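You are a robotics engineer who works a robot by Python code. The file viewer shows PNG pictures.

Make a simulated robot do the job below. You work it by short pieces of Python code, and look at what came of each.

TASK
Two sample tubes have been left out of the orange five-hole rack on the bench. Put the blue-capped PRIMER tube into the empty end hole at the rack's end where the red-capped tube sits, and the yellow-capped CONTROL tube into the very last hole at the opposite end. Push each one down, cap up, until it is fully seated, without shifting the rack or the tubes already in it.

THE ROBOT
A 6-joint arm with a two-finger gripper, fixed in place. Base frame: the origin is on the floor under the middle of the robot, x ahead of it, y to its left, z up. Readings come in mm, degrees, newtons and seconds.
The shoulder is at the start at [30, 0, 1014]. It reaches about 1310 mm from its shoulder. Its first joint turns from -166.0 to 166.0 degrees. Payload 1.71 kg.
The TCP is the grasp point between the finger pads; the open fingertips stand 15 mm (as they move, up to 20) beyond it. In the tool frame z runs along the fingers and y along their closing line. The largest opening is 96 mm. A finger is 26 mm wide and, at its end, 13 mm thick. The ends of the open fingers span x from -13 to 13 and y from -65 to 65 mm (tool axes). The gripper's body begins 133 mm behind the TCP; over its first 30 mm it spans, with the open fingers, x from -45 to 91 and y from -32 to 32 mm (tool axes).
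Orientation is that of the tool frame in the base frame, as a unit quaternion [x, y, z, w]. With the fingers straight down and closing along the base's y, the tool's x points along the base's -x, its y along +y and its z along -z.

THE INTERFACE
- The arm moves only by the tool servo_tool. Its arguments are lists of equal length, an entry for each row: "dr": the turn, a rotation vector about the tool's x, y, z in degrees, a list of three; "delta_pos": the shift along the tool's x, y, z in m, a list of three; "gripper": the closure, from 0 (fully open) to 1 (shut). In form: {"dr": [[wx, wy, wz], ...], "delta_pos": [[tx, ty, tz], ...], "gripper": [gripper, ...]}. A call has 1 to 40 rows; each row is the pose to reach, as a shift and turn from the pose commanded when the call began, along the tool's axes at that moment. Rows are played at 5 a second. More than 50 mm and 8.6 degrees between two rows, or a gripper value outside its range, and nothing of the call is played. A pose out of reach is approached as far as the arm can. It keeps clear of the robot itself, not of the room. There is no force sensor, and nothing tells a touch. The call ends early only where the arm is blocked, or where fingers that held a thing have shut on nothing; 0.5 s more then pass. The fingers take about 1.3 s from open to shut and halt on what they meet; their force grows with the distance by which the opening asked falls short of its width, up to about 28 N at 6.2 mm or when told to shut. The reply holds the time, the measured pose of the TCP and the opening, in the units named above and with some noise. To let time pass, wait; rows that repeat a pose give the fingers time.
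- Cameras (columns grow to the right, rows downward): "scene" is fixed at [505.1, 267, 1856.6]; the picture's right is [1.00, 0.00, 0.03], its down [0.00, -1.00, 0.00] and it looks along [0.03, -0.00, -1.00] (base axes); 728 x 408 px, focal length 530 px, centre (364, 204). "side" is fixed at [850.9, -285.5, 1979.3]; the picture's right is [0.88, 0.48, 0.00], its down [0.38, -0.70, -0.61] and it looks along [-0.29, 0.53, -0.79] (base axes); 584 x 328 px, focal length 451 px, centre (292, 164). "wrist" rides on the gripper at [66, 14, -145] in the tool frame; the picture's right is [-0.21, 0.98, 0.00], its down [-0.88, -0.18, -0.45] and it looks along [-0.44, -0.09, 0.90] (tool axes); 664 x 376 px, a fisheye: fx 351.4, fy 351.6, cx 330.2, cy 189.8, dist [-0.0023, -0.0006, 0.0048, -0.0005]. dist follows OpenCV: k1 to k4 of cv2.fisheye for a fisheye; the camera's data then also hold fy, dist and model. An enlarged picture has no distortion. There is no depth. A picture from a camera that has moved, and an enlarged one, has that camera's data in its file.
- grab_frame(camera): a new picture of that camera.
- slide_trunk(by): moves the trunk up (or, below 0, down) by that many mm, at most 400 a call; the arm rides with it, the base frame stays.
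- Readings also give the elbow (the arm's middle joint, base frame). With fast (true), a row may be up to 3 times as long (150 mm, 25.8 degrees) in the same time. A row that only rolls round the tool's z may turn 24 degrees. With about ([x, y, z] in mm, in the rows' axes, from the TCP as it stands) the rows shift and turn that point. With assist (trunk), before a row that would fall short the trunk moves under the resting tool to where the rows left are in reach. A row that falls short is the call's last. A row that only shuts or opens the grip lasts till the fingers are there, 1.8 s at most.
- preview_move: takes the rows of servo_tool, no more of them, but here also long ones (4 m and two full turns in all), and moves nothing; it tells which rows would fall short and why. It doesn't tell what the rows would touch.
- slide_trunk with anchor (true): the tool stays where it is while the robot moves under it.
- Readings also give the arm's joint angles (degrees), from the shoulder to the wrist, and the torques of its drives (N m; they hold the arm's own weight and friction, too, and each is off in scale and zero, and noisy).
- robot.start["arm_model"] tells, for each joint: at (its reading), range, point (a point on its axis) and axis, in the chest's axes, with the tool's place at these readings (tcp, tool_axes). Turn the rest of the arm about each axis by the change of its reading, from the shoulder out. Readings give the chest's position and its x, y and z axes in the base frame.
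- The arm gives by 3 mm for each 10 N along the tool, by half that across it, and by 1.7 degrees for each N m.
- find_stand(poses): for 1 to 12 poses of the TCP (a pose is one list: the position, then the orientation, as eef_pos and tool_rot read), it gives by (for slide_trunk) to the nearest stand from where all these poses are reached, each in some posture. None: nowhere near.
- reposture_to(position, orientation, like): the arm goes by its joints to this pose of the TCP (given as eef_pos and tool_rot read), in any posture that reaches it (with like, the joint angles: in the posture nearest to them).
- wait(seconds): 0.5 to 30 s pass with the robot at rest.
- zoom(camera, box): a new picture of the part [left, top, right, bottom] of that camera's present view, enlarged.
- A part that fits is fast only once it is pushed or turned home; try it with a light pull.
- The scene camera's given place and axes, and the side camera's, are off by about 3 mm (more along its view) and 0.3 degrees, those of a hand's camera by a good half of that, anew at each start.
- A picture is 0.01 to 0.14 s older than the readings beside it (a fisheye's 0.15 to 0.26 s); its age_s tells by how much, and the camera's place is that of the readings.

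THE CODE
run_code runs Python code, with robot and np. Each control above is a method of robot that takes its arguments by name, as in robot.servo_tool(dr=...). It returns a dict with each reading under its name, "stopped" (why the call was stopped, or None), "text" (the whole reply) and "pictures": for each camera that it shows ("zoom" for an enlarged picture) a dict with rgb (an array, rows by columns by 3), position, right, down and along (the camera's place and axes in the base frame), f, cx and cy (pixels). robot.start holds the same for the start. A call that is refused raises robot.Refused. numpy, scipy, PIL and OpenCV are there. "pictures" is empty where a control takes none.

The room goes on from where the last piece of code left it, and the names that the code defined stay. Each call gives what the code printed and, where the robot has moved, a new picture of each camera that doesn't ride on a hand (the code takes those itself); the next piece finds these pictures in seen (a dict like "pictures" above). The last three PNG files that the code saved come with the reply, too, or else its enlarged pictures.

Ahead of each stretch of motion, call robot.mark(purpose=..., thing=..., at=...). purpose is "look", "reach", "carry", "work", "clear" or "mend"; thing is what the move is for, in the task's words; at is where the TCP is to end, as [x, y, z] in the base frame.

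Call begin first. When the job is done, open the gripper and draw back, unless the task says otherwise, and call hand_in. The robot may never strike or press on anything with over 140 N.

Request:
begin()

```text
The code runs in /workdir/runs/start0.
clock: 0.0
eef_pos: [441.6, 439.5, 1221.3]
tool_rot: [0.0, 1.0, 0.002, -0.002]
finger_gap: 95.9
joint angles: [-48.6, 3.1, 0.0, 94.0, -0.6, 89.4, 48.6]
joint torques: [-1.41, -19.58, -1.53, -24.03, 0.47, -0.03, 0.14]
elbow: [50.0, 19.1, 1511.5]
trunk travel left (down, up): [-181.0, 209.0]
chest position: [15.9, -0.1, 1014.0]
chest axes: [[0.9999, 0.0, -0.0156], [0.0, 1.0, -0.0001], [0.0156, 0.0001, 0.9999]]
at 0 s; pictures: scene, side
```

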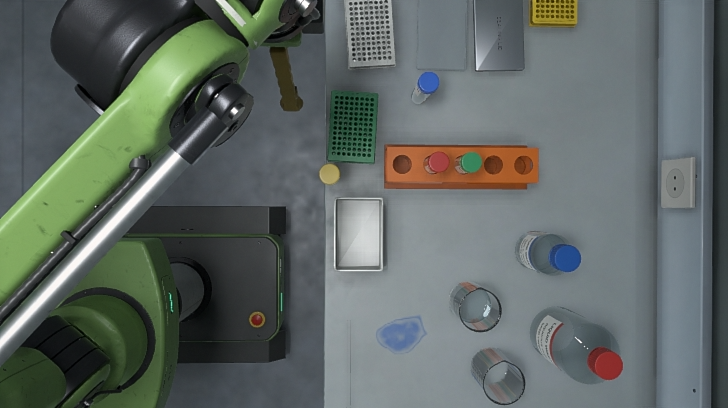

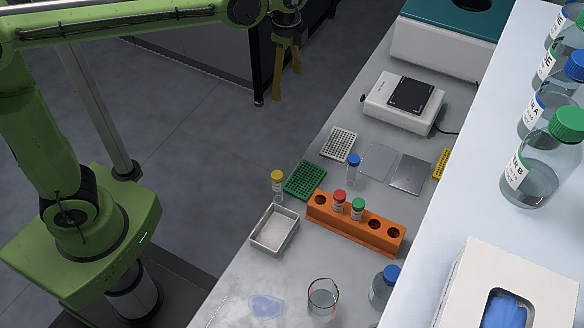

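```python
from PIL import Image
import json
print(robot.start.keys())
print(robot.start['arm_model'])
for k,p in robot.start['pictures'].items():
    print(k,{a:b for a,b in p.items() if a!='rgb'})
def sv(p,n): Image.fromarray(np.asarray(p['rgb']).astype('uint8')).save(n)
z1=robot.zoom(camera='scene',box=[370,110,550,210])['pictures']['zoom']; sv(z1,'z1.png')
print({a:b for a,b in z1.items() if a!='rgb'},z1['rgb'].shape)
z2=robot.zoom(camera='side',box=[240,140,440,270])['pictures']['zoom']; sv(z2,'z2.png')
print({a:b for a,b in z2.items() if a!='rgb'},z2['rgb'].shape)
w=robot.grab_frame(camera='wrist')['pictures']['wrist']; sv(w,'w.png')
print({a:b for a,b in w.items() if a!='rgb'})
```

```text
dict_keys(['stopped', 'text', 'clock', 'eef_pos', 'tool_rot', 'finger_gap', 'joint angles', 'joint torques', 'elbow', 'trunk travel left (down, up)', 'chest position', 'chest axes', 'pictures', 'arm_model'])
{'at': [-48.56, 3.13, 0.0, 94.01, -0.58, 89.4, 48.55], 'range': [[-164.0, 164.0], [-52.0, 84.0], [0.0, 0.0], [28.0, 167.0], [-164.0, 164.0], [-115.0, 115.0], [-172.0, 172.0]], 'point': [[17.0, -0.1, -177.4], [14.2, -0.1, 0.6], [17.3, 6.0, 150.2], [24.4, 20.3, 499.3], [329.2, 364.9, 471.8], [395.3, 439.9, 472.9], [397.3, 439.9, 407.9]], 'axis': [[0.0156, 0.0001, -0.9999], [0.0, 0.0, 0.0], [0.0, 0.0, 0.0], [0.0, 0.0, 0.0], [0.6618, 0.7496, 0.0104], [-0.7493, 0.6619, -0.0217], [0.0301, 0.0013, -0.9996]], 'slides': [False, False, False, False, False, False, False], 'tcp': [402.9, 440.2, 221.0], 'tool_axes': [[-0.9996, -0.0001, -0.0301], [-0.0001, 1.0, 0.0013], [0.0301, 0.0013, -0.9996]]}
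scene {'position': array([ 505.1,  267. , 1856.6]), 'right': array([0.9995, 0.    , 0.0323]), 'down': array([ 0.    , -1.    ,  0.0012]), 'along': array([ 0.0323, -0.0012, -0.9995]), 'f': 530.0, 'cx': 364.0, 'cy': 204.0, 'age_s': 0.051}
wrist {'position': array([ 375.5,  453.3, 1368.1]), 'right': array([2.060e-01, 9.786e-01, 9.000e-04]), 'down': array([ 0.8769, -0.185 ,  0.4436]), 'along': array([ 0.4343, -0.0906, -0.8962]), 'f': 351.4, 'cx': 330.2, 'cy': 189.8, 'fy': 351.6, 'dist': array([-0.0023, -0.0006,  0.0048, -0.0005]), 'model': 'fisheye', 'age_s': 0.205}
side {'position': array([ 850.9, -285.5, 1979.3]), 'right': array([0.8784, 0.478 , 0.    ]), 'down': array([ 0.3792, -0.6968, -0.6088]), 'along': array([-0.291 ,  0.5348, -0.7933]), 'f': 450.6, 'cx': 292.0, 'cy': 164.0, 'age_s': 0.05}
{'position': array([ 505.1,  267. , 1856.6]), 'right': array([0.9995, 0.    , 0.0323]), 'down': array([ 0.    , -1.    ,  0.0012]), 'along': array([ 0.0323, -0.0012, -0.9995]), 'f': 2143.4, 'cx': -24.3, 'cy': 382.0, 'age_s': 0.051} (408, 728, 3)
{'position': array([ 850.9, -285.5, 1979.3]), 'right': array([0.8784, 0.478 , 0.    ]), 'down': array([ 0.3792, -0.6968, -0.6088]), 'along': array([-0.291 ,  0.5348, -0.7933]), 'f': 1136.9, 'cx': 170.9, 'cy': 60.6, 'age_s': 0.05} (328, 584, 3)
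{'position': array([ 375.5,  453.3, 1368.1]), 'right': array([2.060e-01, 9.786e-01, 9.000e-04]), 'down': array([ 0.8769, -0.185 ,  0.4436]), 'along': array([ 0.4343, -0.0906, -0.8962]), 'f': 351.4, 'cx': 330.2, 'cy': 189.8, 'fy': 351.6, 'dist': array([-0.0023, -0.0006,  0.0048, -0.0005]), 'model': 'fisheye', 'age_s': 0.205}
at 0 s; pictures: z1.png, z2.png, w.png
```

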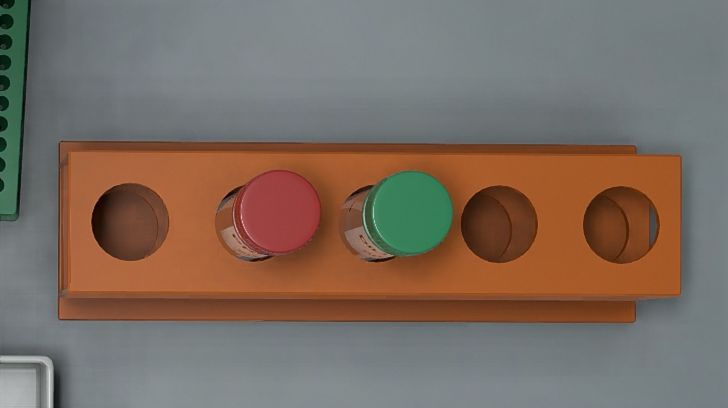

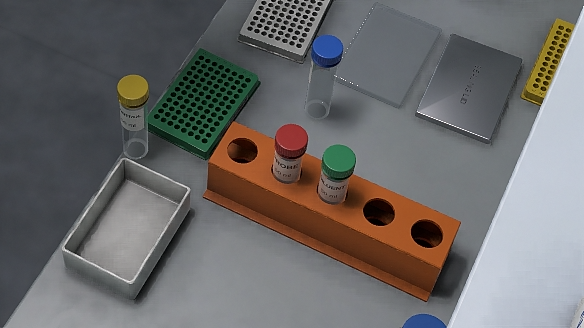

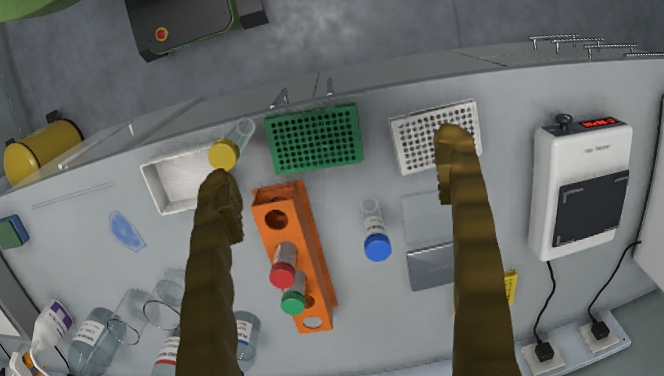

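```python
def zm(cam,box,n=None):
    z=robot.zoom(camera=cam,box=box)['pictures']['zoom']
    if n: sv(z,n)
    return z
a=zm('side',[250,160,330,215],'a.png')
b=zm('side',[315,145,395,195],'b.png')
c=zm('side',[295,180,415,262],'c.png')
for z in (a,b,c): print(z['f'],z['cx'],z['cy'])
```

```text
2687.1 303.9 23.9
2955.8 -121.3 124.6
1802.3 40.0 -64.0
at 0 s; pictures: a.png, b.png, c.png
```

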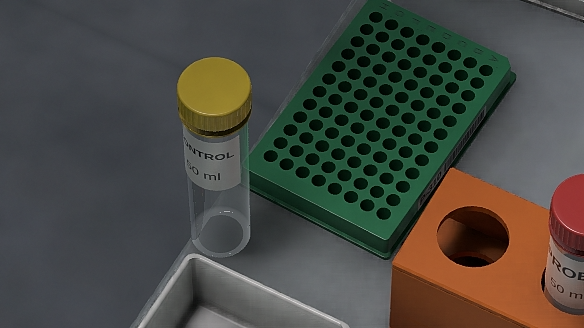

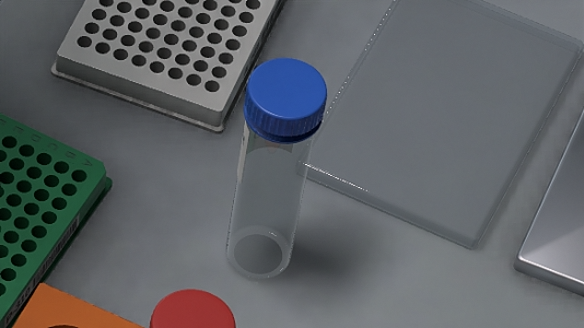

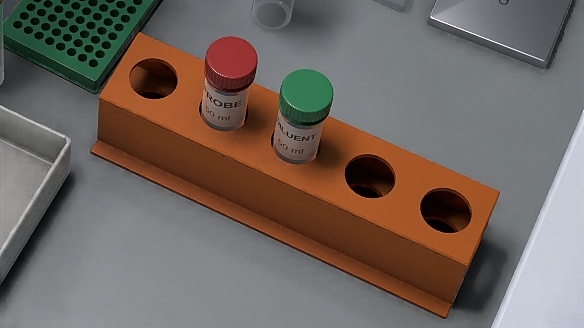

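```python
d=zm('scene',[280,140,400,208],'d.png')
e=zm('scene',[370,55,490,123],'e.png')
f_=zm('wrist',[190,100,430,340],'f.png')
for z in (d,e,f_): print({a:b for a,b in z.items() if a!='rgb'})
```

```text
{'position': array([ 505.1,  267. , 1856.6]), 'right': array([0.9995, 0.    , 0.0323]), 'down': array([ 0.    , -1.    ,  0.0012]), 'along': array([ 0.0323, -0.0012, -0.9995]), 'f': 3179.8, 'cx': 508.0, 'cy': 384.0, 'age_s': 0.051}
{'position': array([ 505.1,  267. , 1856.6]), 'right': array([0.9995, 0.    , 0.0323]), 'down': array([ 0.    , -1.    ,  0.0012]), 'along': array([ 0.0323, -0.0012, -0.9995]), 'f': 3179.8, 'cx': -32.0, 'cy': 894.0, 'age_s': 0.051}
{'position': array([ 375.5,  453.3, 1368.1]), 'right': array([2.060e-01, 9.786e-01, 9.000e-04]), 'down': array([ 0.8769, -0.185 ,  0.4436]), 'along': array([ 0.4343, -0.0906, -0.8962]), 'f': 869.1, 'cx': 392.8, 'cy': 241.8, 'age_s': 0.205}
at 0 s; pictures: d.png, e.png, f.png
```

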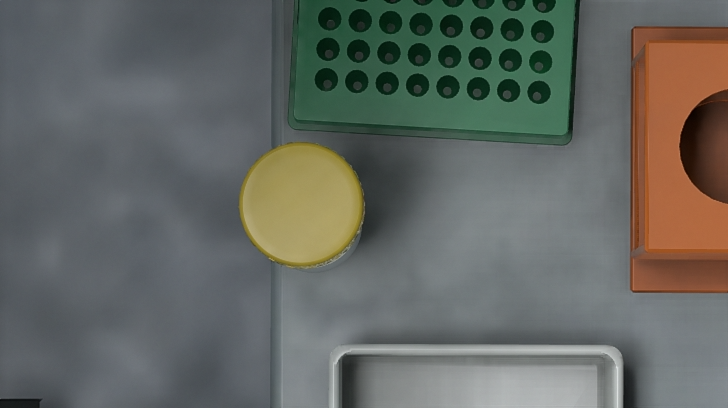

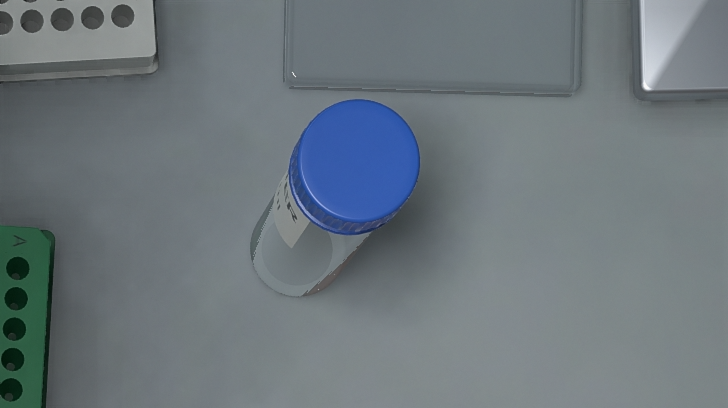

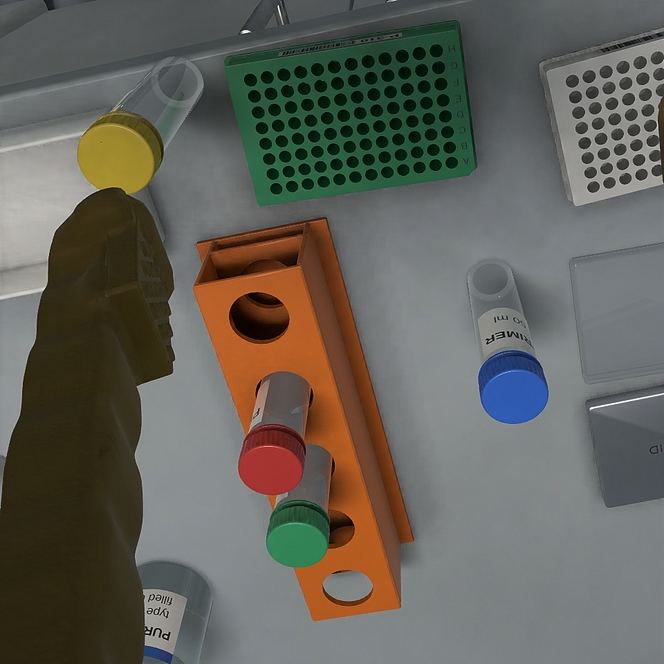

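```python
def ray(p,u,v):
    x=(u-p['cx'])/p['f']; y=(v-p['cy'])/p.get('fy',p['f'])
    if p.get('model')=='fisheye':
        import cv2
        K=np.array([[p['f'],0,p['cx']],[0,p['fy'],p['cy']],[0,0,1]])
        x,y=cv2.fisheye.undistortPoints(np.array([[[u,v]]],float),K,np.array(p['dist']))[0,0]
    d=np.array(p['right'])*x+np.array(p['down'])*y+np.array(p['along'])
    return np.array(p['position']),d/np.linalg.norm(d)
def tri(obs):
    A=np.zeros((3,3));B=np.zeros(3);R=[]
    for p,u,v in obs:
        o,dd=ray(p,u,v);M=np.eye(3)-np.outer(dd,dd);A+=M;B+=M@o;R.append((o,M))
    X=np.linalg.solve(A,B)
    return X.round(1),[round(float(np.linalg.norm(M@(X-o))),1) for o,M in R]
def onz(p,u,v,z):
    o,dd=ray(p,u,v);return (o+dd*(z-o[2])/dd[2]).round(1)
def proj(p,X):
    X=np.atleast_2d(X)-np.array(p['position'])
    x=X@np.array(p['right']);y=X@np.array(p['down']);z=X@np.array(p['along'])
    if p.get('model')=='fisheye':
        r=np.hypot(x,y);th=np.arctan2(r,z);k=p['dist']
        td=th*(1+k[0]*th**2+k[1]*th**4+k[2]*th**6+k[3]*th**8)
        return np.c_[p['cx']+p['f']*td*x/r,p['cy']+p['fy']*td*y/r]
    return np.c_[p['cx']+p['f']*x/z,p['cy']+p['f']*y/z]
O={
'yel':[(d,301,203),(a,214,85),(f_,116,159)],
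'blue':[(e,360,160),(b,286,88),(f_,514,394)],
'red':[(z1,281,211),(c,231,57),(f_,271,466)],
'green':[(z1,413,212),(c,306,90),(f_,297,541)],
'h1':[(z1,130,222),(c,153,79),(f_,259,317)],
'h5':[(z1,621,225),(c,446,210),(f_,347,588)],
'h4':[(z1,499,224),(c,370,176)],
'c_near_right':[(z1,69,291),(c,99,95),(f_,194,286)],
'c_near_left':[(z1,69,152),(c,140,33),(f_,300,265)],
'c_far_right':[(z1,681,295),(c,468,266),(f_,313,620)],
'c_far_left':[(z1,682,156),(c,500,192),(f_,400,607)],
'b_near_right':[(z1,58,320),(c,91,151),(f_,196,244)],
'b_far_right':[(z1,635,322),(c,446,317)],
'bluebase':[(e,295,251),(b,258,254),(f_,490,279)],
'yelbase':[(a,221,234),(f_,177,82)],
}
for k,o in O.items(): print(k,*tri(o),'|',*tri(o[:2]),'|',*tri([o[0],o[-1]]))
```

```text
yel [ 479.7  312.2 1021.5] [2.3, 1.3, 1.3] | [ 478.3  314.2 1016.3] [0.8, 0.8] | [ 478.5  313.5 1027.6] [0.6, 0.6]
blue [ 637.   459.3 1019.8] [1.4, 0.8, 0.8] | [ 636.6  461.  1016.3] [0.3, 0.3] | [ 635.2  459.  1023.5] [0.1, 0.1]
red [ 652.6  332.3 1023.7] [1.4, 0.8, 0.9] | [ 652.3  333.3 1020.5] [0.5, 0.5] | [ 651.   332.8 1026.8] [0.3, 0.3]
green [ 704.5  332.1 1023.8] [1.3, 0.8, 0.9] | [ 704.3  333.  1020.9] [0.5, 0.5] | [ 702.7  332.6 1026.8] [0.4, 0.4]
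h1 [600.8 331.9 961.2] [2.4, 1.3, 1.5] | [599.9 333.8 955.6] [0.7, 0.7] | [598.4 332.9 967.8] [0.5, 0.5]
h5 [808.9 331.7 962.1] [2.6, 1.5, 1.8] | [809.1 333.2 956.5] [1.1, 1.1] | [804.7 332.5 967.9] [0.9, 0.9]
h4 [756.9 333.4 956.1] [1.0, 1.0] | [756.9 333.4 956.1] [1.0, 1.0] | [756.9 333.4 956.1] [1.0, 1.0]
c_near_right [575.  303.1 961.4] [2.1, 1.1, 1.4] | [574.  304.6 956.4] [0.7, 0.7] | [573.1 304.2 967.1] [0.7, 0.7]
c_near_left [575.5 361.6 959.6] [2.4, 1.5, 1.2] | [574.7 363.6 954.5] [1.3, 1.3] | [573.  362.  966.4] [0.5, 0.5]
c_far_right [835.2 302.2 960.1] [2.5, 1.4, 1.8] | [835.4 303.5 954.6] [1.0, 1.0] | [831.  303.3 965.6] [0.9, 0.9]
c_far_left [835.  361.2 960.7] [2.1, 1.2, 1.6] | [835.1 362.4 956.3] [0.9, 0.9] | [831.4 361.7 965.4] [0.8, 0.8]
b_near_right [575.3 292.4 905.2] [3.0, 1.6, 1.7] | [574.1 294.3 898.5] [1.4, 1.4] | [572.6 293.9 913.7] [1.0, 1.0]
b_far_right [834.8 293.6 899.5] [1.2, 1.2] | [834.8 293.6 899.5] [1.2, 1.2] | [834.8 293.6 899.5] [1.2, 1.2]
bluebase [637.1 459.2 901.1] [2.5, 1.3, 1.6] | [636.3 461.6 895.2] [1.1, 1.1] | [633.7 458.5 910. ] [0.6, 0.6]
yelbase [481.3 310.7 902.3] [0.2, 0.2] | [481.3 310.7 902.3] [0.2, 0.2] | [481.3 310.7 902.3] [0.2, 0.2]
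at 0 s; pictures: none, as the robot has not moved
```

```python
g1=zm('wrist',[245,172,309,236],'g1.png')
g2=zm('scene',[440,130,560,198],'g2.png')
g3=zm('side',[360,0,584,328],'g3.png')
```

```text
at 0 s; pictures: g1.png, g2.png, g3.png
```

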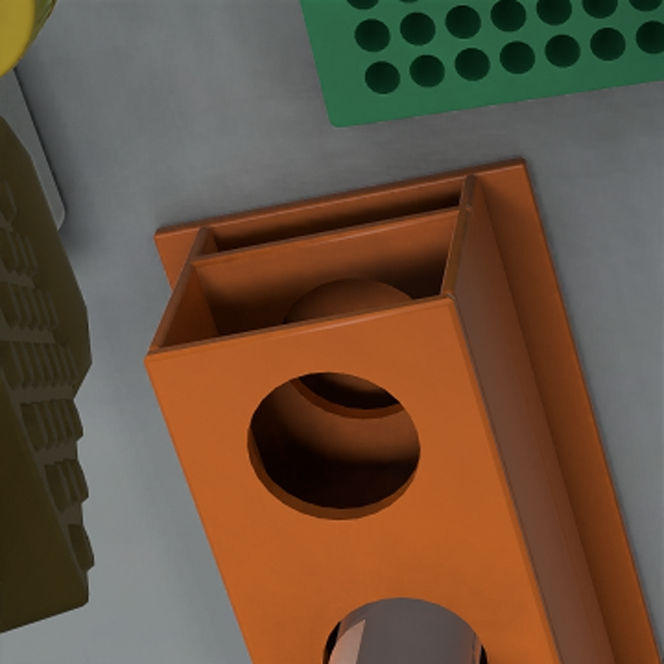

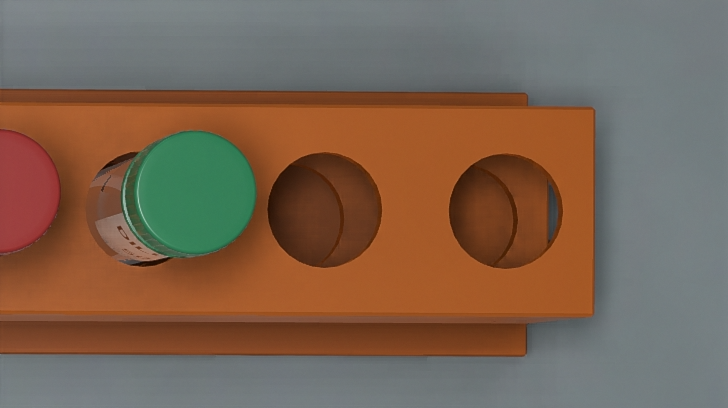

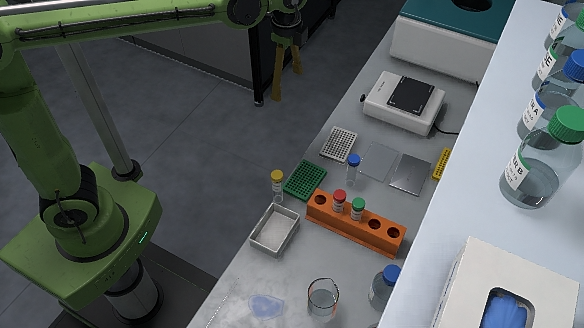

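```python
h1=zm('side',[440,90,584,220],'h1.png')
h2=zm('scene',[480,200,728,408],'h2.png')
h3=zm('scene',[170,0,370,120],'h3.png')
S=robot.start['pictures']
for z in (1350,1400,1450,1500,1550): print(z,onz(S['side'],378,328,z),onz(S['side'],515,0,z),onz(S['scene'],728,204,z))
```

```text
1350 [ 860.   -54.6 1350. ] [ 857.2  842.7 1350. ] [ 877.7  266.4 1350. ]
1400 [ 859.3  -72.9 1400. ] [ 856.7  753.1 1400. ] [ 840.9  266.4 1400. ]
1450 [ 858.5  -91.3 1450. ] [ 856.2  663.4 1450. ] [ 804.1  266.5 1450. ]
1500 [ 857.8 -109.6 1500. ] [ 855.7  573.8 1500. ] [ 767.4  266.6 1500. ]
1550 [ 857.1 -128.  1550. ] [ 855.2  484.1 1550. ] [ 730.6  266.6 1550. ]
at 0 s; pictures: h1.png, h2.png, h3.png
```

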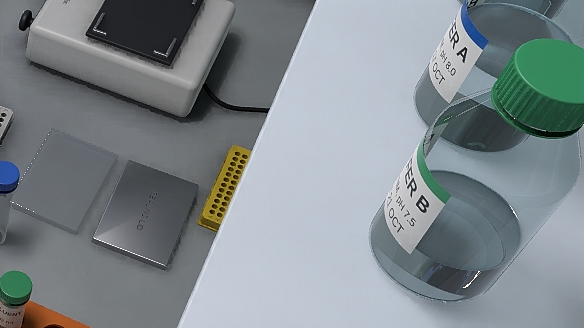

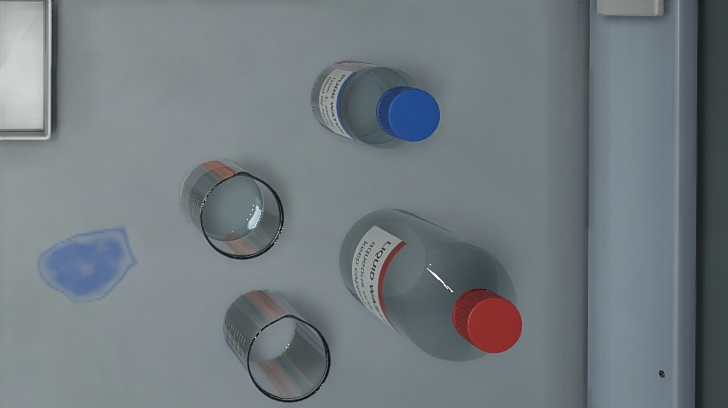

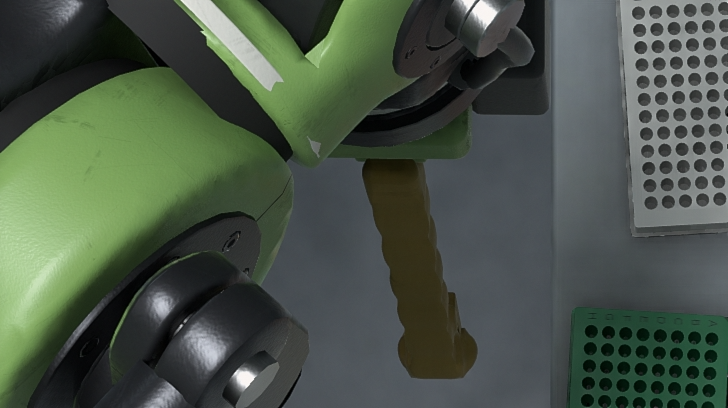

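```python
import cv2
from scipy.ndimage import map_coordinates, gaussian_filter
from scipy.optimize import least_squares
from scipy.spatial.transform import Rotation as Rot, Slerp
def onzs(p,uv,z):
    out=[]
    for u,v in uv:
        o,dd=ray(p,u,v);out.append(o+dd*(z-o[2])/dd[2])
    return np.array(out)
def zat(cam,full,X,half=None):
    u,v=proj(full,X)[0];H,W=full['rgb'].shape[:2]
    if cam=='wrist': hw=hh=half or 40
    else: hw=half or W/12;hh=hw*H/W
    return zm(cam,[int(round(max(0,u-hw))),int(round(max(0,v-hh))),int(round(min(W,u+hw))),int(round(min(H,v+hh)))])
def fitcirc(p,C,r,span=3.0,angs=None,fixr=False,it=3):
    im=gaussian_filter(p['rgb'].astype(float),(0.8,0.8,0));C=np.array(C,float)
    an=np.radians(np.arange(0,360,4) if angs is None else angs)
    for k in range(it):
        s=np.linspace(-span,span,61);P=[]
        for t in an:
            n=np.array([np.cos(t),np.sin(t),0]);X=C+np.outer(r+s,n);uv=proj(p,X)
            pr=np.stack([map_coordinates(im[...,ch],[uv[:,1]-0.5,uv[:,0]-0.5],order=1,mode='nearest') for ch in range(3)],1)
            g=np.linalg.norm(np.gradient(pr,axis=0),axis=1);P.append(X[np.argmax(g)])
        P=np.array(P)
        fn=lambda q:np.hypot(P[:,0]-q[0],P[:,1]-q[1])-(r if fixr else q[2])
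        R=least_squares(fn,[C[0],C[1],r],loss='cauchy',f_scale=0.2)
        C[:2]=R.x[:2];r=r if fixr else R.x[2];span=max(span*0.5,0.8)
    return C,r,P,np.median(abs(fn(R.x)))
def draw(p,circs,pts=None):
    im=np.ascontiguousarray(p['rgb']).astype('uint8').copy()
    t=np.linspace(0,2*np.pi,60)
    for C,r in circs:
        uv=proj(p,np.array(C)+np.c_[r*np.cos(t),r*np.sin(t),0*t])
        for u,v in uv: cv2.circle(im,(int(u),int(v)),1,(255,255,255),-1)
    return im
def crop(im,p,C,s=110):
    u,v=proj(p,C)[0];im=cv2.copyMakeBorder(im,s,s,s,s,0);return im[int(v):int(v)+2*s,int(u):int(u)+2*s]
obs=[];tiles=[]
zz={'yel':1021,'blue':1021,'red':1024,'green':1024,'h1':961,'h5':961}
for k in zz:
    row=[]
    for (p0,u,v),cam in zip(O[k],['scene','side','wrist']):
        X=onz(p0,u,v,zz[k]);p=zat(cam,S[cam],X)
        C,r,P,res=fitcirc(p,X,16.1,span=1.5)
        print(k,cam,C.round(2),round(r,2),round(res,2))
        obs.append((k,cam,p,proj(p,C)[0]));row.append(crop(draw(p,[(C,r)]),p,C))
    tiles.append(np.vstack(row))
Image.fromarray(np.hstack(tiles)).save('t.png')
for z in (1380,1400,1420):print(onz(h1,448,235,z),onz(h1,555,68,z+140))
```

```text
yel scene [ 478.32  313.36 1021.  ] 15.82 0.2
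yel side [ 481.11  310.97 1021.  ] 16.05 0.13
yel wrist [ 481.22  310.82 1021.  ] 16.29 0.06
blue scene [ 635.51  459.73 1021.  ] 16.0 0.1
blue side [ 638.41  457.8  1021.  ] 16.11 0.16
blue wrist [ 638.94  459.13 1021.  ] 16.32 0.07
red scene [ 651.01  332.88 1024.  ] 15.9 0.14
red side [ 654.02  331.54 1024.  ] 16.03 0.13
red wrist [ 655.62  331.2  1024.  ] 16.73 0.18
green scene [ 703.08  332.47 1024.  ] 16.02 0.13
green side [ 706.07  331.44 1024.  ] 16.06 0.16
green wrist [ 708.1  331.  1024. ] 16.14 0.19
h1 scene [598.87 332.98 961.  ] 16.37 0.03
h1 side [601.98 331.32 961.  ] 16.35 0.07
h1 wrist [603.42 331.06 961.  ] 16.51 0.05
h5 scene [806.77 332.19 961.  ] 16.35 0.03
h5 side [810.28 331.12 961.  ] 16.33 0.08
h5 wrist [812.85 331.52 961.  ] 16.5 0.05
[ 989.3  268.9 1380. ] [ 987.   284.2 1520. ]
[ 984.7  250.4 1400. ] [ 981.1  259.4 1540. ]
[ 980.1  231.9 1420. ] [ 975.1  234.6 1560. ]
at 0 s; pictures: t.png
```

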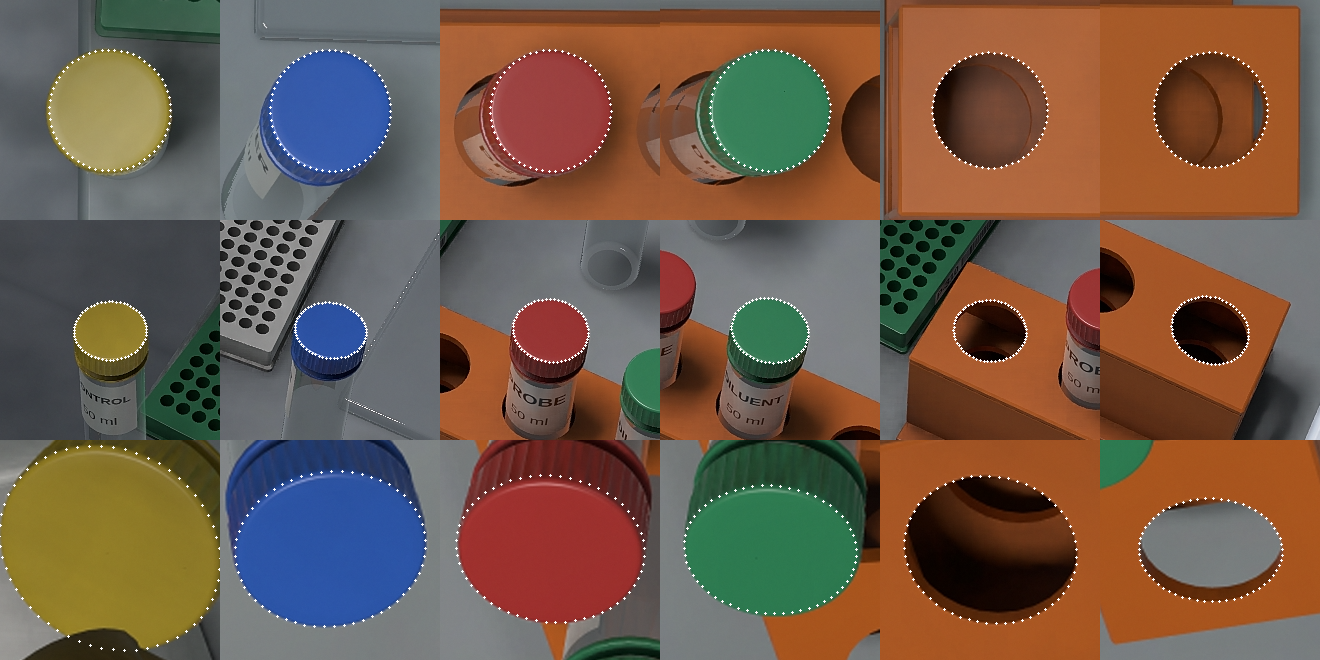

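```python
def corr(p,q):
    M=np.array([p['right'],p['down'],p['along']]).T
    M2=M@Rot.from_rotvec(np.radians(q[3:6])).as_matrix()
    o=dict(p);o['position']=np.array(p['position'])+M@q[:3];o['right'],o['down'],o['along']=M2.T
    return o
CI={'scene':0,'side':1,'wrist':2}
def BA(obs,init):
    ks=list(init)
    sig=np.array([2,2,4,.2,.2,.2]*2+[1.2,1.2,2,.12,.12,.12])
    views=sorted({tuple(np.round(p['position']/5)) for k,cam,p,uv in obs if cam=='wrist'})
    def fn(x):
        r=list(x[:18]/sig);P=dict(zip(ks,x[18:18+3*len(ks)].reshape(-1,3)))
        V=x[18+3*len(ks):].reshape(-1,6);r+=list((V/np.array([.3,.3,.3,.05,.05,.05])).ravel())
        for k,cam,p,uv in obs:
            q=x[6*CI[cam]:6*CI[cam]+6]
            if cam=='wrist': q=q+V[views.index(tuple(np.round(p['position']/5)))]
            pc=corr(p,q);dep=(P[k]-pc['position'])@pc['along']
            r+=list((proj(pc,P[k])[0]-uv)*dep/p['f']/(0.15 if k[0]=='h' else 0.35))
        if 'h1' in P and 'h5' in P: r.append((P['h1'][2]-P['h5'][2])/0.1)
        if 'yel' in P and 'blue' in P: r.append((P['yel'][2]-P['blue'][2])/0.2)
        return np.array(r)
    R=least_squares(fn,np.r_[np.zeros(18),np.ravel([init[k] for k in ks]),np.zeros(6*len(views))])
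    sd=np.sqrt(np.diag(np.linalg.inv(R.jac.T@R.jac)))
    P=dict(zip(ks,R.x[18:18+3*len(ks)].reshape(-1,3)))
    for i,k in enumerate(ks): print(k,P[k].round(2),sd[18+3*i:21+3*i].round(2))
    print('cost',R.cost,'\n',R.x[:18].reshape(3,6).round(2))
    return P,dict(zip(CI,R.x[:18].reshape(3,6)))
P,Q=BA(obs,{k:tri(O[k])[0] for k in zz})
Rdown=Rot.from_quat([0,1,0,0])
Rt=Rot.from_euler('y',-15,degrees=True)*Rdown
print(Rt.as_matrix().round(3),Rt.as_quat())
cmdP=np.array(robot.start['eef_pos'],float);cmdR=Rot.from_quat(robot.start['tool_rot'])
def rows(Ps,Rs,G):
    return dict(dr=[(cmdR.inv()*r).as_rotvec(degrees=True).tolist() for r in Rs],
      delta_pos=[(cmdR.inv().apply(np.array(p)-cmdP)/1000).tolist() for p in Ps],gripper=[float(g) for g in G])
W=[[637,459,1080],[637,459,1012],[637,459,1095],[601,332,1095],[601,332,1012],[601,332,1070],[480,312,1070],[480,312,1012],[480,312,1160],[809,332,1160],[809,332,1012]]
print(robot.preview_move(**rows(W,[Rt]*len(W),[0]*len(W)))['text'])
```

```text
yel [ 480.5   311.63 1022.91] [1.35 1.34 2.64]
blue [ 637.28  458.63 1022.91] [1.61 1.43 2.64]
red [ 653.15  331.84 1026.64] [1.6  1.37 2.58]
green [ 705.11  331.63 1026.79] [1.72 1.39 2.58]
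h1 [601.3  331.65 963.98] [1.54 1.4  2.85]
h5 [809.07 331.7  963.97] [2.07 1.5  2.85]
cost 2.7047317663972272 
 [[ 0.16  0.63 -1.57 -0.05  0.17 -0.21]
 [-0.19 -0.19  1.05  0.08 -0.01 -0.08]
 [ 0.17 -0.03  0.31  0.01 -0.06  0.07]]
[[-0.966  0.     0.259]
 [ 0.     1.     0.   ]
 [-0.259  0.    -0.966]] [0.         0.99144486 0.         0.13052619]
would fall short: row 1, 2, 3, 4 (row 1: the arm would meet the robot's body; short by 169.0 mm and 11.0 degrees; another posture of the arm reaches the last pose; with assist the robot looks for a place from which the rows are in reach)
at 0 s; pictures: scene, side
```

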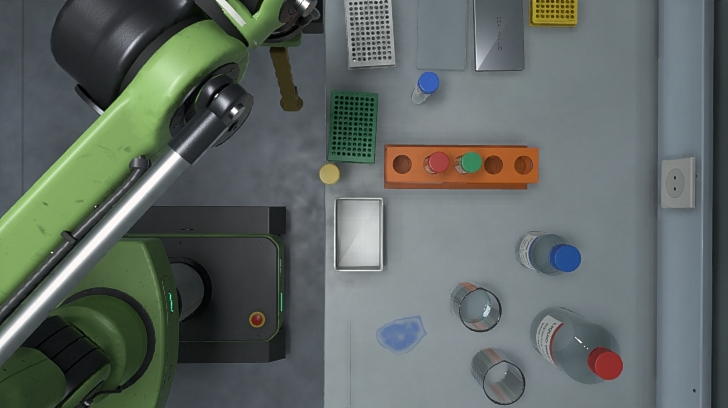

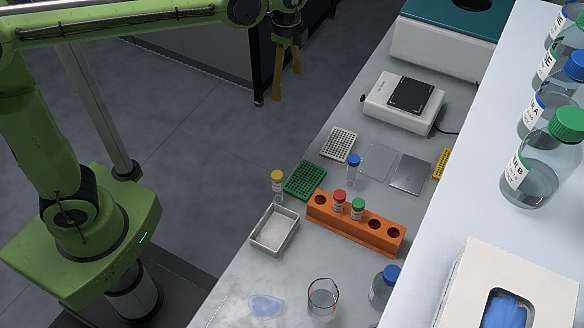

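```python
def Rtl(t,yaw=0): return Rot.from_euler('z',yaw,degrees=True)*Rot.from_euler('y',-t,degrees=True)*Rdown
for t,yaw in [(0,0),(5,0),(10,0),(15,20),(15,30),(0,30)]:
    print(t,yaw,robot.preview_move(**rows(W,[Rtl(t,yaw)]*len(W),[0]*len(W)))['text'])
print(robot.find_stand(poses=[list(w)+Rt.as_quat().tolist() for w in W])['text'])
print(robot.find_stand(poses=[list(w)+Rdown.as_quat().tolist() for w in W])['text'])
```

```text
0 0 would fall short: row 1, 2, 3, 4, 5, 6 (row 1: the arm would meet the robot's body; short by 189.0 mm and 0.0 degrees; another posture of the arm reaches the last pose; with assist the robot looks for a place from which the rows are in reach)
5 0 would fall short: row 1, 2, 3, 4, 5, 6 (row 1: the arm would meet the robot's body; short by 184.0 mm and 4.0 degrees; another posture of the arm reaches the last pose; with assist the robot looks for a place from which the rows are in reach)
10 0 would fall short: row 1, 2, 3, 4 (row 1: the arm would meet the robot's body; short by 177.0 mm and 7.0 degrees; another posture of the arm reaches the last pose; with assist the robot looks for a place from which the rows are in reach)
15 20 would fall short: row 1, 2, 3, 4 (row 1: the arm would meet the robot's body; short by 165.0 mm and 17.0 degrees; another posture of the arm reaches the last pose; with assist the robot looks for a place from which the rows are in reach)
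15 30 would fall short: row 1, 2, 3, 4 (row 1: the arm would meet the robot's body; short by 162.0 mm and 22.0 degrees; another posture of the arm reaches the last pose; with assist the robot looks for a place from which the rows are in reach)
0 30 would fall short: row 1, 2, 3, 4, 5, 6 (row 1: the arm would meet the robot's body; short by 189.0 mm and 23.0 degrees; another posture of the arm reaches the last pose; with assist the robot looks for a place from which the rows are in reach)
by: 0.0
by: 200.0
at 0 s; pictures: scene, side
```

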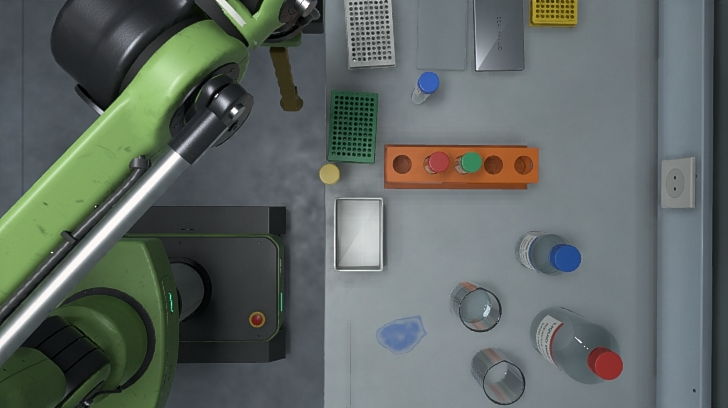

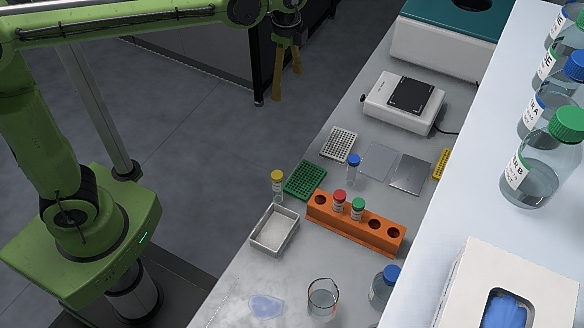

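```python
zm('side',[0,0,330,185],'r1.png');zm('scene',[0,0,364,204],'r2.png');zm('side',[0,140,330,328],'r3.png')
def pv(Ps,R_):
    Rs=R_ if isinstance(R_,list) else [R_]*len(Ps)
    return robot.preview_move(**rows(Ps,Rs,[0]*len(Ps)))['text']
for w_ in [[637,439,1221],[441,439,1012],[441,312,1221],[637,459,1150],[637,332,1221],[480,312,1070],[600,332,1095],[809,332,1095],[560,560,1221],[560,560,1080],[637,200,1080]]:
    print(w_,pv([w_],Rdown)[:170])
    print('   tilt',pv([w_],Rt)[:170])
```

```text
[637, 439, 1221] would fall short: row 1 (row 1: the arm would meet the robot's body; short by 144.0 mm and 0.0 degrees; another posture of the arm reaches the last pose; with assist the 
   tilt would fall short: row 1 (row 1: the arm would meet the robot's body; short by 118.0 mm and 10.0 degrees; another posture of the arm reaches the last pose; with assist the
[441, 439, 1012] would fall short: row 1 (row 1: the arm would meet the robot's body; short by 54.0 mm and 0.0 degrees; the last pose is in reach with the trunk moved by 50.0 mm; with ass
   tilt every row is in reach
[441, 312, 1221] every row is in reach
   tilt every row is in reach
[637, 459, 1150] would fall short: row 1 (row 1: the arm would meet the robot's body; short by 161.0 mm and 0.0 degrees; another posture of the arm reaches the last pose; with assist the 
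   tilt would fall short: row 1 (row 1: the arm would meet the robot's body; short by 141.0 mm and 10.0 degrees; another posture of the arm reaches the last pose; with assist the
[637, 332, 1221] every row is in reach
   tilt every row is in reach
[480, 312, 1070] every row is in reach
   tilt every row is in reach
[600, 332, 1095] every row is in reach
   tilt every row is in reach
[809, 332, 1095] would fall short: row 1 (row 1: the arm would meet the robot's body; short by 329.0 mm and 0.0 degrees; another posture of the arm reaches the last pose; with assist the 
   tilt would fall short: row 1 (row 1: the arm would meet the robot's body; short by 307.0 mm and 11.0 degrees; another posture of the arm reaches the last pose; with assist the
[560, 560, 1221] would fall short: row 1 (row 1: the arm would meet the robot's body; short by 131.0 mm and 0.0 degrees; another posture of the arm reaches the last pose; with assist the 
   tilt would fall short: row 1 (row 1: the arm would meet the robot's body; short by 115.0 mm and 11.0 degrees; another posture of the arm reaches the last pose; with assist the
[560, 560, 1080] would fall short: row 1 (row 1: the arm would meet the robot's body; short by 175.0 mm and 0.0 degrees; another posture of the arm reaches the last pose; with assist the 
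   tilt would fall short: row 1 (row 1: the arm would meet the robot's body; short by 158.0 mm and 11.0 degrees; another posture of the arm reaches the last pose; with assist the
[637, 200, 1080] every row is in reach
   tilt every row is in reach
at 0 s; pictures: scene, side, r1.png, r2.png, r3.png
```

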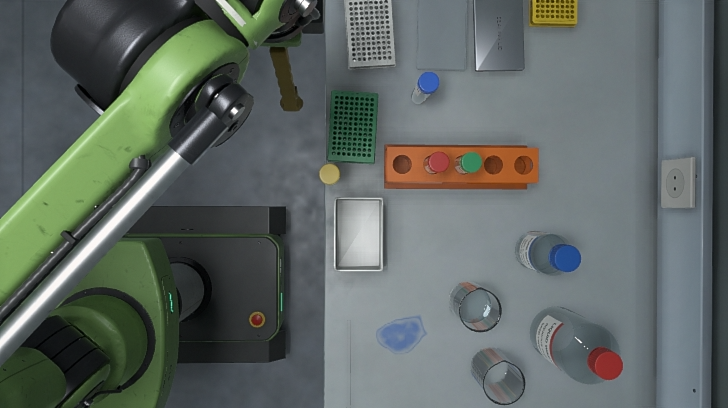

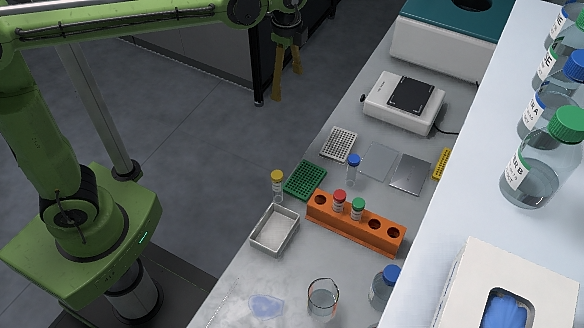

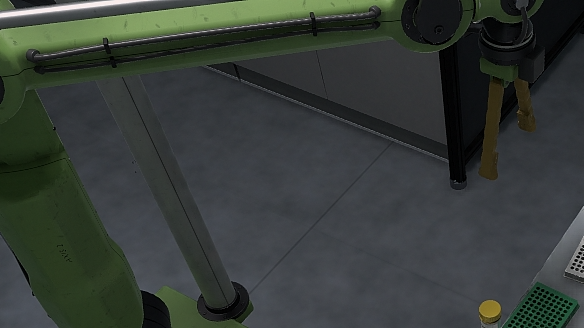

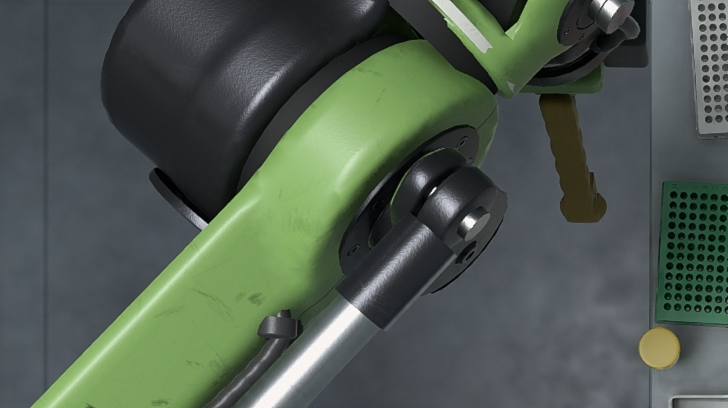

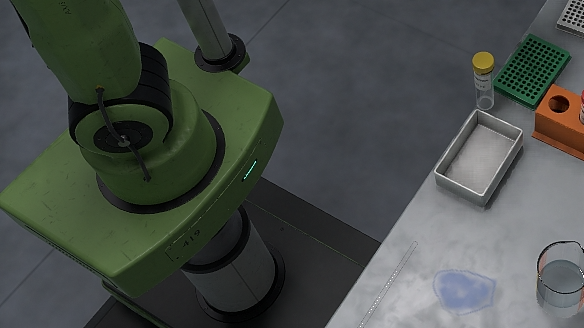

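```python
for t,yaw in [(0,0),(15,0),(15,35),(15,70),(25,0),(25,35),(25,60),(30,35),(35,35)]:
    print(t,yaw,pv([[520,332,1150],[637,332,1100],[637,459,1095],[637,459,1012]],Rtl(t,yaw))[:260])
    print('    stand',robot.find_stand(poses=[list(w)+Rtl(t,yaw).as_quat().tolist() for w in [[637,459,1095],[637,459,1012]]])['text'])
for t,yaw in [(0,0),(15,0),(15,20),(25,20)]:
    print('Y',t,yaw,pv([[480,312,1070],[480,312,1012],[480,312,1160],[809,332,1160],[809,332,1012]],Rtl(t,yaw))[:260])
```

```text
0 0 every row is in reach
    stand by: 0.0
15 0 every row is in reach
    stand by: 0.0
15 35 every row is in reach
    stand by: 0.0
15 70 every row is in reach
    stand by: 0.0
25 0 every row is in reach
    stand by: 0.0
25 35 every row is in reach
    stand by: 0.0
25 60 every row is in reach
    stand by: 0.0
30 35 every row is in reach
    stand by: 0.0
35 35 every row is in reach
    stand by: 0.0
Y 0 0 every row is in reach
Y 15 0 every row is in reach
Y 15 20 every row is in reach
Y 25 20 every row is in reach
at 0 s; pictures: scene, side
```

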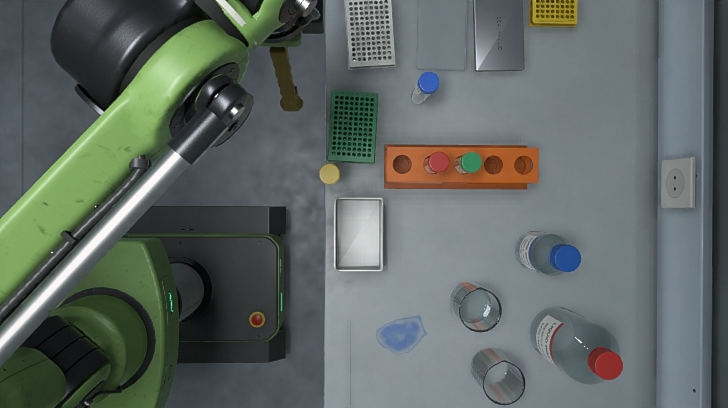

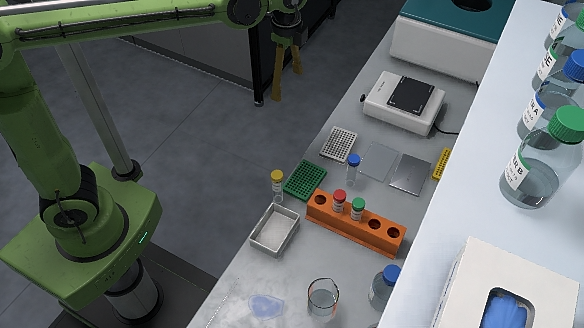

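```python
from math import comb
def bez(ctrl,n=200):
    c=np.array(ctrl,float);m=len(c)-1;t=np.linspace(0,1,n)[:,None]
    return sum(comb(m,i)*t**i*(1-t)**(m-i)*c[i] for i in range(m+1))
def timed(curve,n):
    s=np.r_[0,np.cumsum(np.linalg.norm(np.diff(curve,axis=0),axis=1))];t=np.arange(1,n+1)/n;u=0.5-0.5*np.cos(np.pi*t)
    return np.array([np.interp(u*s[-1],s,curve[:,i]) for i in range(3)]).T,u
cmdG=0.0
def plan(curve,n,R_=None,g=None):
    Ps,u=timed(curve,n);R_=cmdR if R_ is None else R_;g=cmdG if g is None else g
    sl=Slerp([0,1],Rot.concatenate([cmdR,R_]))
    return Ps,[sl(min(1,x)) for x in u],np.clip(cmdG+(g-cmdG)*u,0,1)
def go(Ps,Rs,G):
    global cmdP,cmdR,cmdG,last
    r=robot.servo_tool(**rows(Ps,Rs,G));last=r
    cmdP=np.array(Ps[-1],float);cmdR=Rs[-1];cmdG=float(G[-1])
    print(r['text']);print('cmd',cmdP.round(1),'err',(np.array(r['eef_pos'])-cmdP).round(1),(Rot.from_quat(r['tool_rot'])*cmdR.inv()).as_rotvec(degrees=True).round(2),'stopped',r['stopped'])
    return r
pre=np.array([623,458.6,1068])
for yaw in (0,15):
  for cy in (440,420,400,380,360,340,300):
    pl=plan(bez([cmdP,[540,cy,1190],pre]),10,Rtl(15,yaw),0.3)
    print(yaw,cy,robot.preview_move(**rows(*pl))['text'][:140])
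```

```text
0 440 would fall short: row 4, 5, 6, 7, 8, 9, 10 (row 4: the arm would meet the robot's body; short by 13.0 mm and 1.0 degrees; another posture of
0 420 would fall short: row 5, 6, 7, 8, 9, 10 (row 5: the arm would meet the robot's body; short by 38.0 mm and 2.0 degrees; another posture of th
0 400 would fall short: row 5, 6, 7, 8, 9, 10 (row 5: the arm would meet the robot's body; short by 25.0 mm and 2.0 degrees; another posture of th
0 380 would fall short: row 5, 6, 7, 8, 9, 10 (row 5: the arm would meet the robot's body; short by 13.0 mm and 1.0 degrees; another posture of th
0 360 would fall short: row 6, 7, 8, 9, 10 (row 6: the arm would meet the robot's body; short by 40.0 mm and 2.0 degrees; another posture of the a
0 340 would fall short: row 6, 7, 8, 9, 10 (row 6: the arm would meet the robot's body; short by 31.0 mm and 2.0 degrees; another posture of the a
0 300 every row is in reach
15 440 would fall short: row 4, 5, 6, 7, 8, 9, 10 (row 4: the arm would meet the robot's body; short by 8.0 mm and 1.0 degrees; another posture of 
15 420 would fall short: row 5, 6, 7, 8, 9, 10 (row 5: the arm would meet the robot's body; short by 33.0 mm and 3.0 degrees; another posture of th
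15 400 would fall short: row 5, 6, 7, 8, 9, 10 (row 5: the arm would meet the robot's body; short by 19.0 mm and 2.0 degrees; another posture of th
15 380 would fall short: row 5, 6, 7, 8, 9, 10 (row 5: the arm would meet the robot's body; short by 6.0 mm and 1.0 degrees; another posture of the
15 360 would fall short: row 6, 7, 8, 9, 10 (row 6: the arm would meet the robot's body; short by 34.0 mm and 3.0 degrees; another posture of the a
15 340 would fall short: row 6, 7, 8, 9, 10 (row 6: the arm would meet the robot's body; short by 21.0 mm and 2.0 degrees; another posture of the a
15 300 every row is in reach
at 0 s; pictures: scene, side
```

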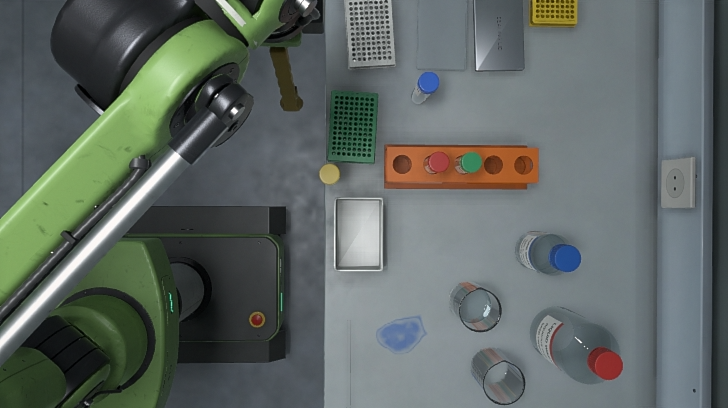

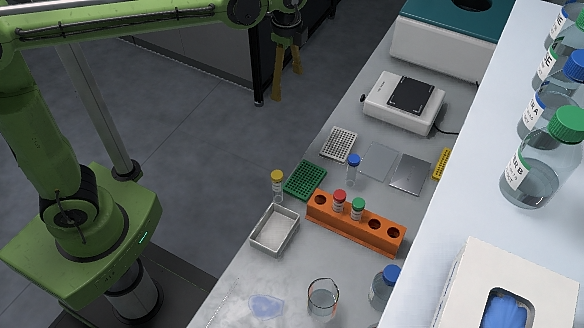

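```python
gb=np.array([637.3,458.6,1014])
for t,yaw in [(15,0),(15,30),(15,45),(20,30)]:
  R_=Rtl(t,yaw);pre=gb+np.array([0,0,50])
  for ctrl in ([[520,400,1170]],[[520,380,1170]],[[520,360,1170]],[[520,340,1170]],[[480,395,1180],[600,420,1130]],[[480,380,1180],[600,400,1130]]):
    pl=plan(bez([cmdP]+ctrl+[pre]),11,R_,0.3)
    print(t,yaw,ctrl,round(pl[0][:,1].min()),robot.preview_move(**rows(*pl))['text'][:50])
```

```text
15 0 [[520, 400, 1170]] 424 would fall short: row 5, 6, 7, 8, 9, 10, 11 (row 5
15 0 [[520, 380, 1170]] 414 would fall short: row 6, 7, 8, 9, 10, 11 (row 6: t
15 0 [[520, 360, 1170]] 404 would fall short: row 6, 7, 8, 9, 10, 11 (row 6: t
15 0 [[520, 340, 1170]] 394 would fall short: row 6, 7, 8, 9, 10, 11 (row 6: t
15 0 [[480, 395, 1180], [600, 420, 1130]] 416 would fall short: row 6, 7, 8, 9, 10, 11 (row 6: t
15 0 [[480, 380, 1180], [600, 400, 1130]] 404 would fall short: row 6, 7, 8, 9, 10, 11 (row 6: t
15 30 [[520, 400, 1170]] 424 would fall short: row 6, 7, 8, 9, 10, 11 (row 6: t
15 30 [[520, 380, 1170]] 414 would fall short: row 6, 7, 8, 9, 10, 11 (row 6: t
15 30 [[520, 360, 1170]] 404 would fall short: row 6, 7, 8, 9, 10, 11 (row 6: t
15 30 [[520, 340, 1170]] 394 every row is in reach
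15 30 [[480, 395, 1180], [600, 420, 1130]] 416 would fall short: row 6, 7, 8, 9, 10, 11 (row 6: t
15 30 [[480, 380, 1180], [600, 400, 1130]] 404 every row is in reach
15 45 [[520, 400, 1170]] 424 would fall short: row 6, 7, 8, 9, 10, 11 (row 6: t
15 45 [[520, 380, 1170]] 414 would fall short: row 6, 7, 8, 9, 10, 11 (row 6: t
15 45 [[520, 360, 1170]] 404 every row is in reach
15 45 [[520, 340, 1170]] 394 every row is in reach
15 45 [[480, 395, 1180], [600, 420, 1130]] 416 would fall short: row 6, 7, 8, 9, 10, 11 (row 6: t
15 45 [[480, 380, 1180], [600, 400, 1130]] 404 every row is in reach
20 30 [[520, 400, 1170]] 424 would fall short: row 6, 7, 8, 9, 10, 11 (row 6: t
20 30 [[520, 380, 1170]] 414 would fall short: row 7, 8, 9, 10, 11 (row 7: the 
20 30 [[520, 360, 1170]] 404 would fall short: row 7, 8, 9, 10, 11 (row 7: the 
20 30 [[520, 340, 1170]] 394 every row is in reach
20 30 [[480, 395, 1180], [600, 420, 1130]] 416 would fall short: row 6, 7, 8, 9, 10, 11 (row 6: t
20 30 [[480, 380, 1180], [600, 400, 1130]] 404 every row is in reach
at 0 s; pictures: scene, side
```

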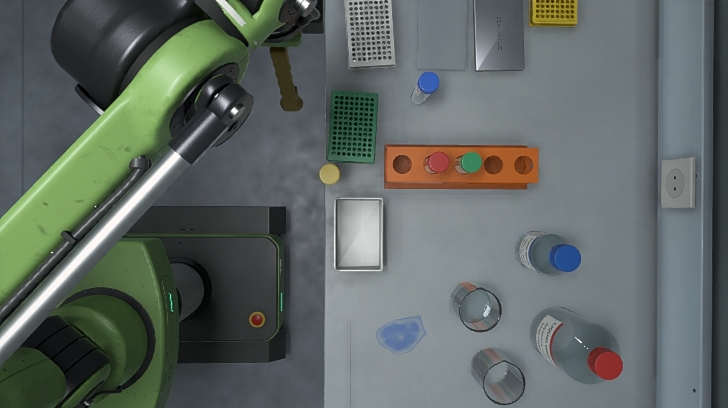

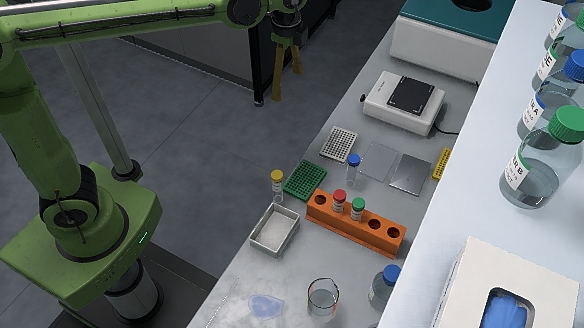

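```python
Rb=Rtl(15,30);pre=gb+np.array([0,0,48])
pl=plan(bez([cmdP,[480,370,1180],[615,400,1135],pre]),13,Rb,0.3)
ext=[gb,gb+[0,0,80],[601.3,331.7,1094],[601.3,331.7,1014]]
t=robot.preview_move(**rows(list(pl[0])+ext,pl[1]+[Rb,Rb,Rtl(15,15),Rtl(15,15)],list(pl[2])+[.3]*4))['text'];print(t)
if t.startswith('every'):
    robot.mark(purpose='reach',thing='blue-capped PRIMER tube',at=gb.tolist())
    go(*pl)
    w1=robot.grab_frame(camera='wrist')['pictures']['wrist'];sv(w1,'w.png')
```

```text
every row is in reach
clock: 3.8
eef_pos: [637.1, 458.6, 1063.0]
tool_rot: [-0.256, 0.958, 0.031, 0.128]
finger_gap: 69.3
joint angles: [-38.9, 17.8, 0.0, 112.1, -3.2, 74.4, 9.4]
joint torques: [-1.93, -27.93, -1.22, -23.06, 0.38, -0.25, 0.18]
elbow: [150.1, 94.5, 1489.0]
joints allow a turn about the tool's z of: [160.0, -180.0]
trunk travel left (down, up): [-181.0, 209.0]
chest position: [16.1, -0.1, 1014.0]
chest axes: [[0.9999, 0.0, -0.0157], [0.0, 1.0, -0.0001], [0.0157, 0.0001, 0.9999]]
cmd [ 637.3  458.6 1062. ] err [-0.2  0.   1. ] [-0.24 -0.29 -0.12] stopped None
at 4 s; pictures: scene, side, w.png
```

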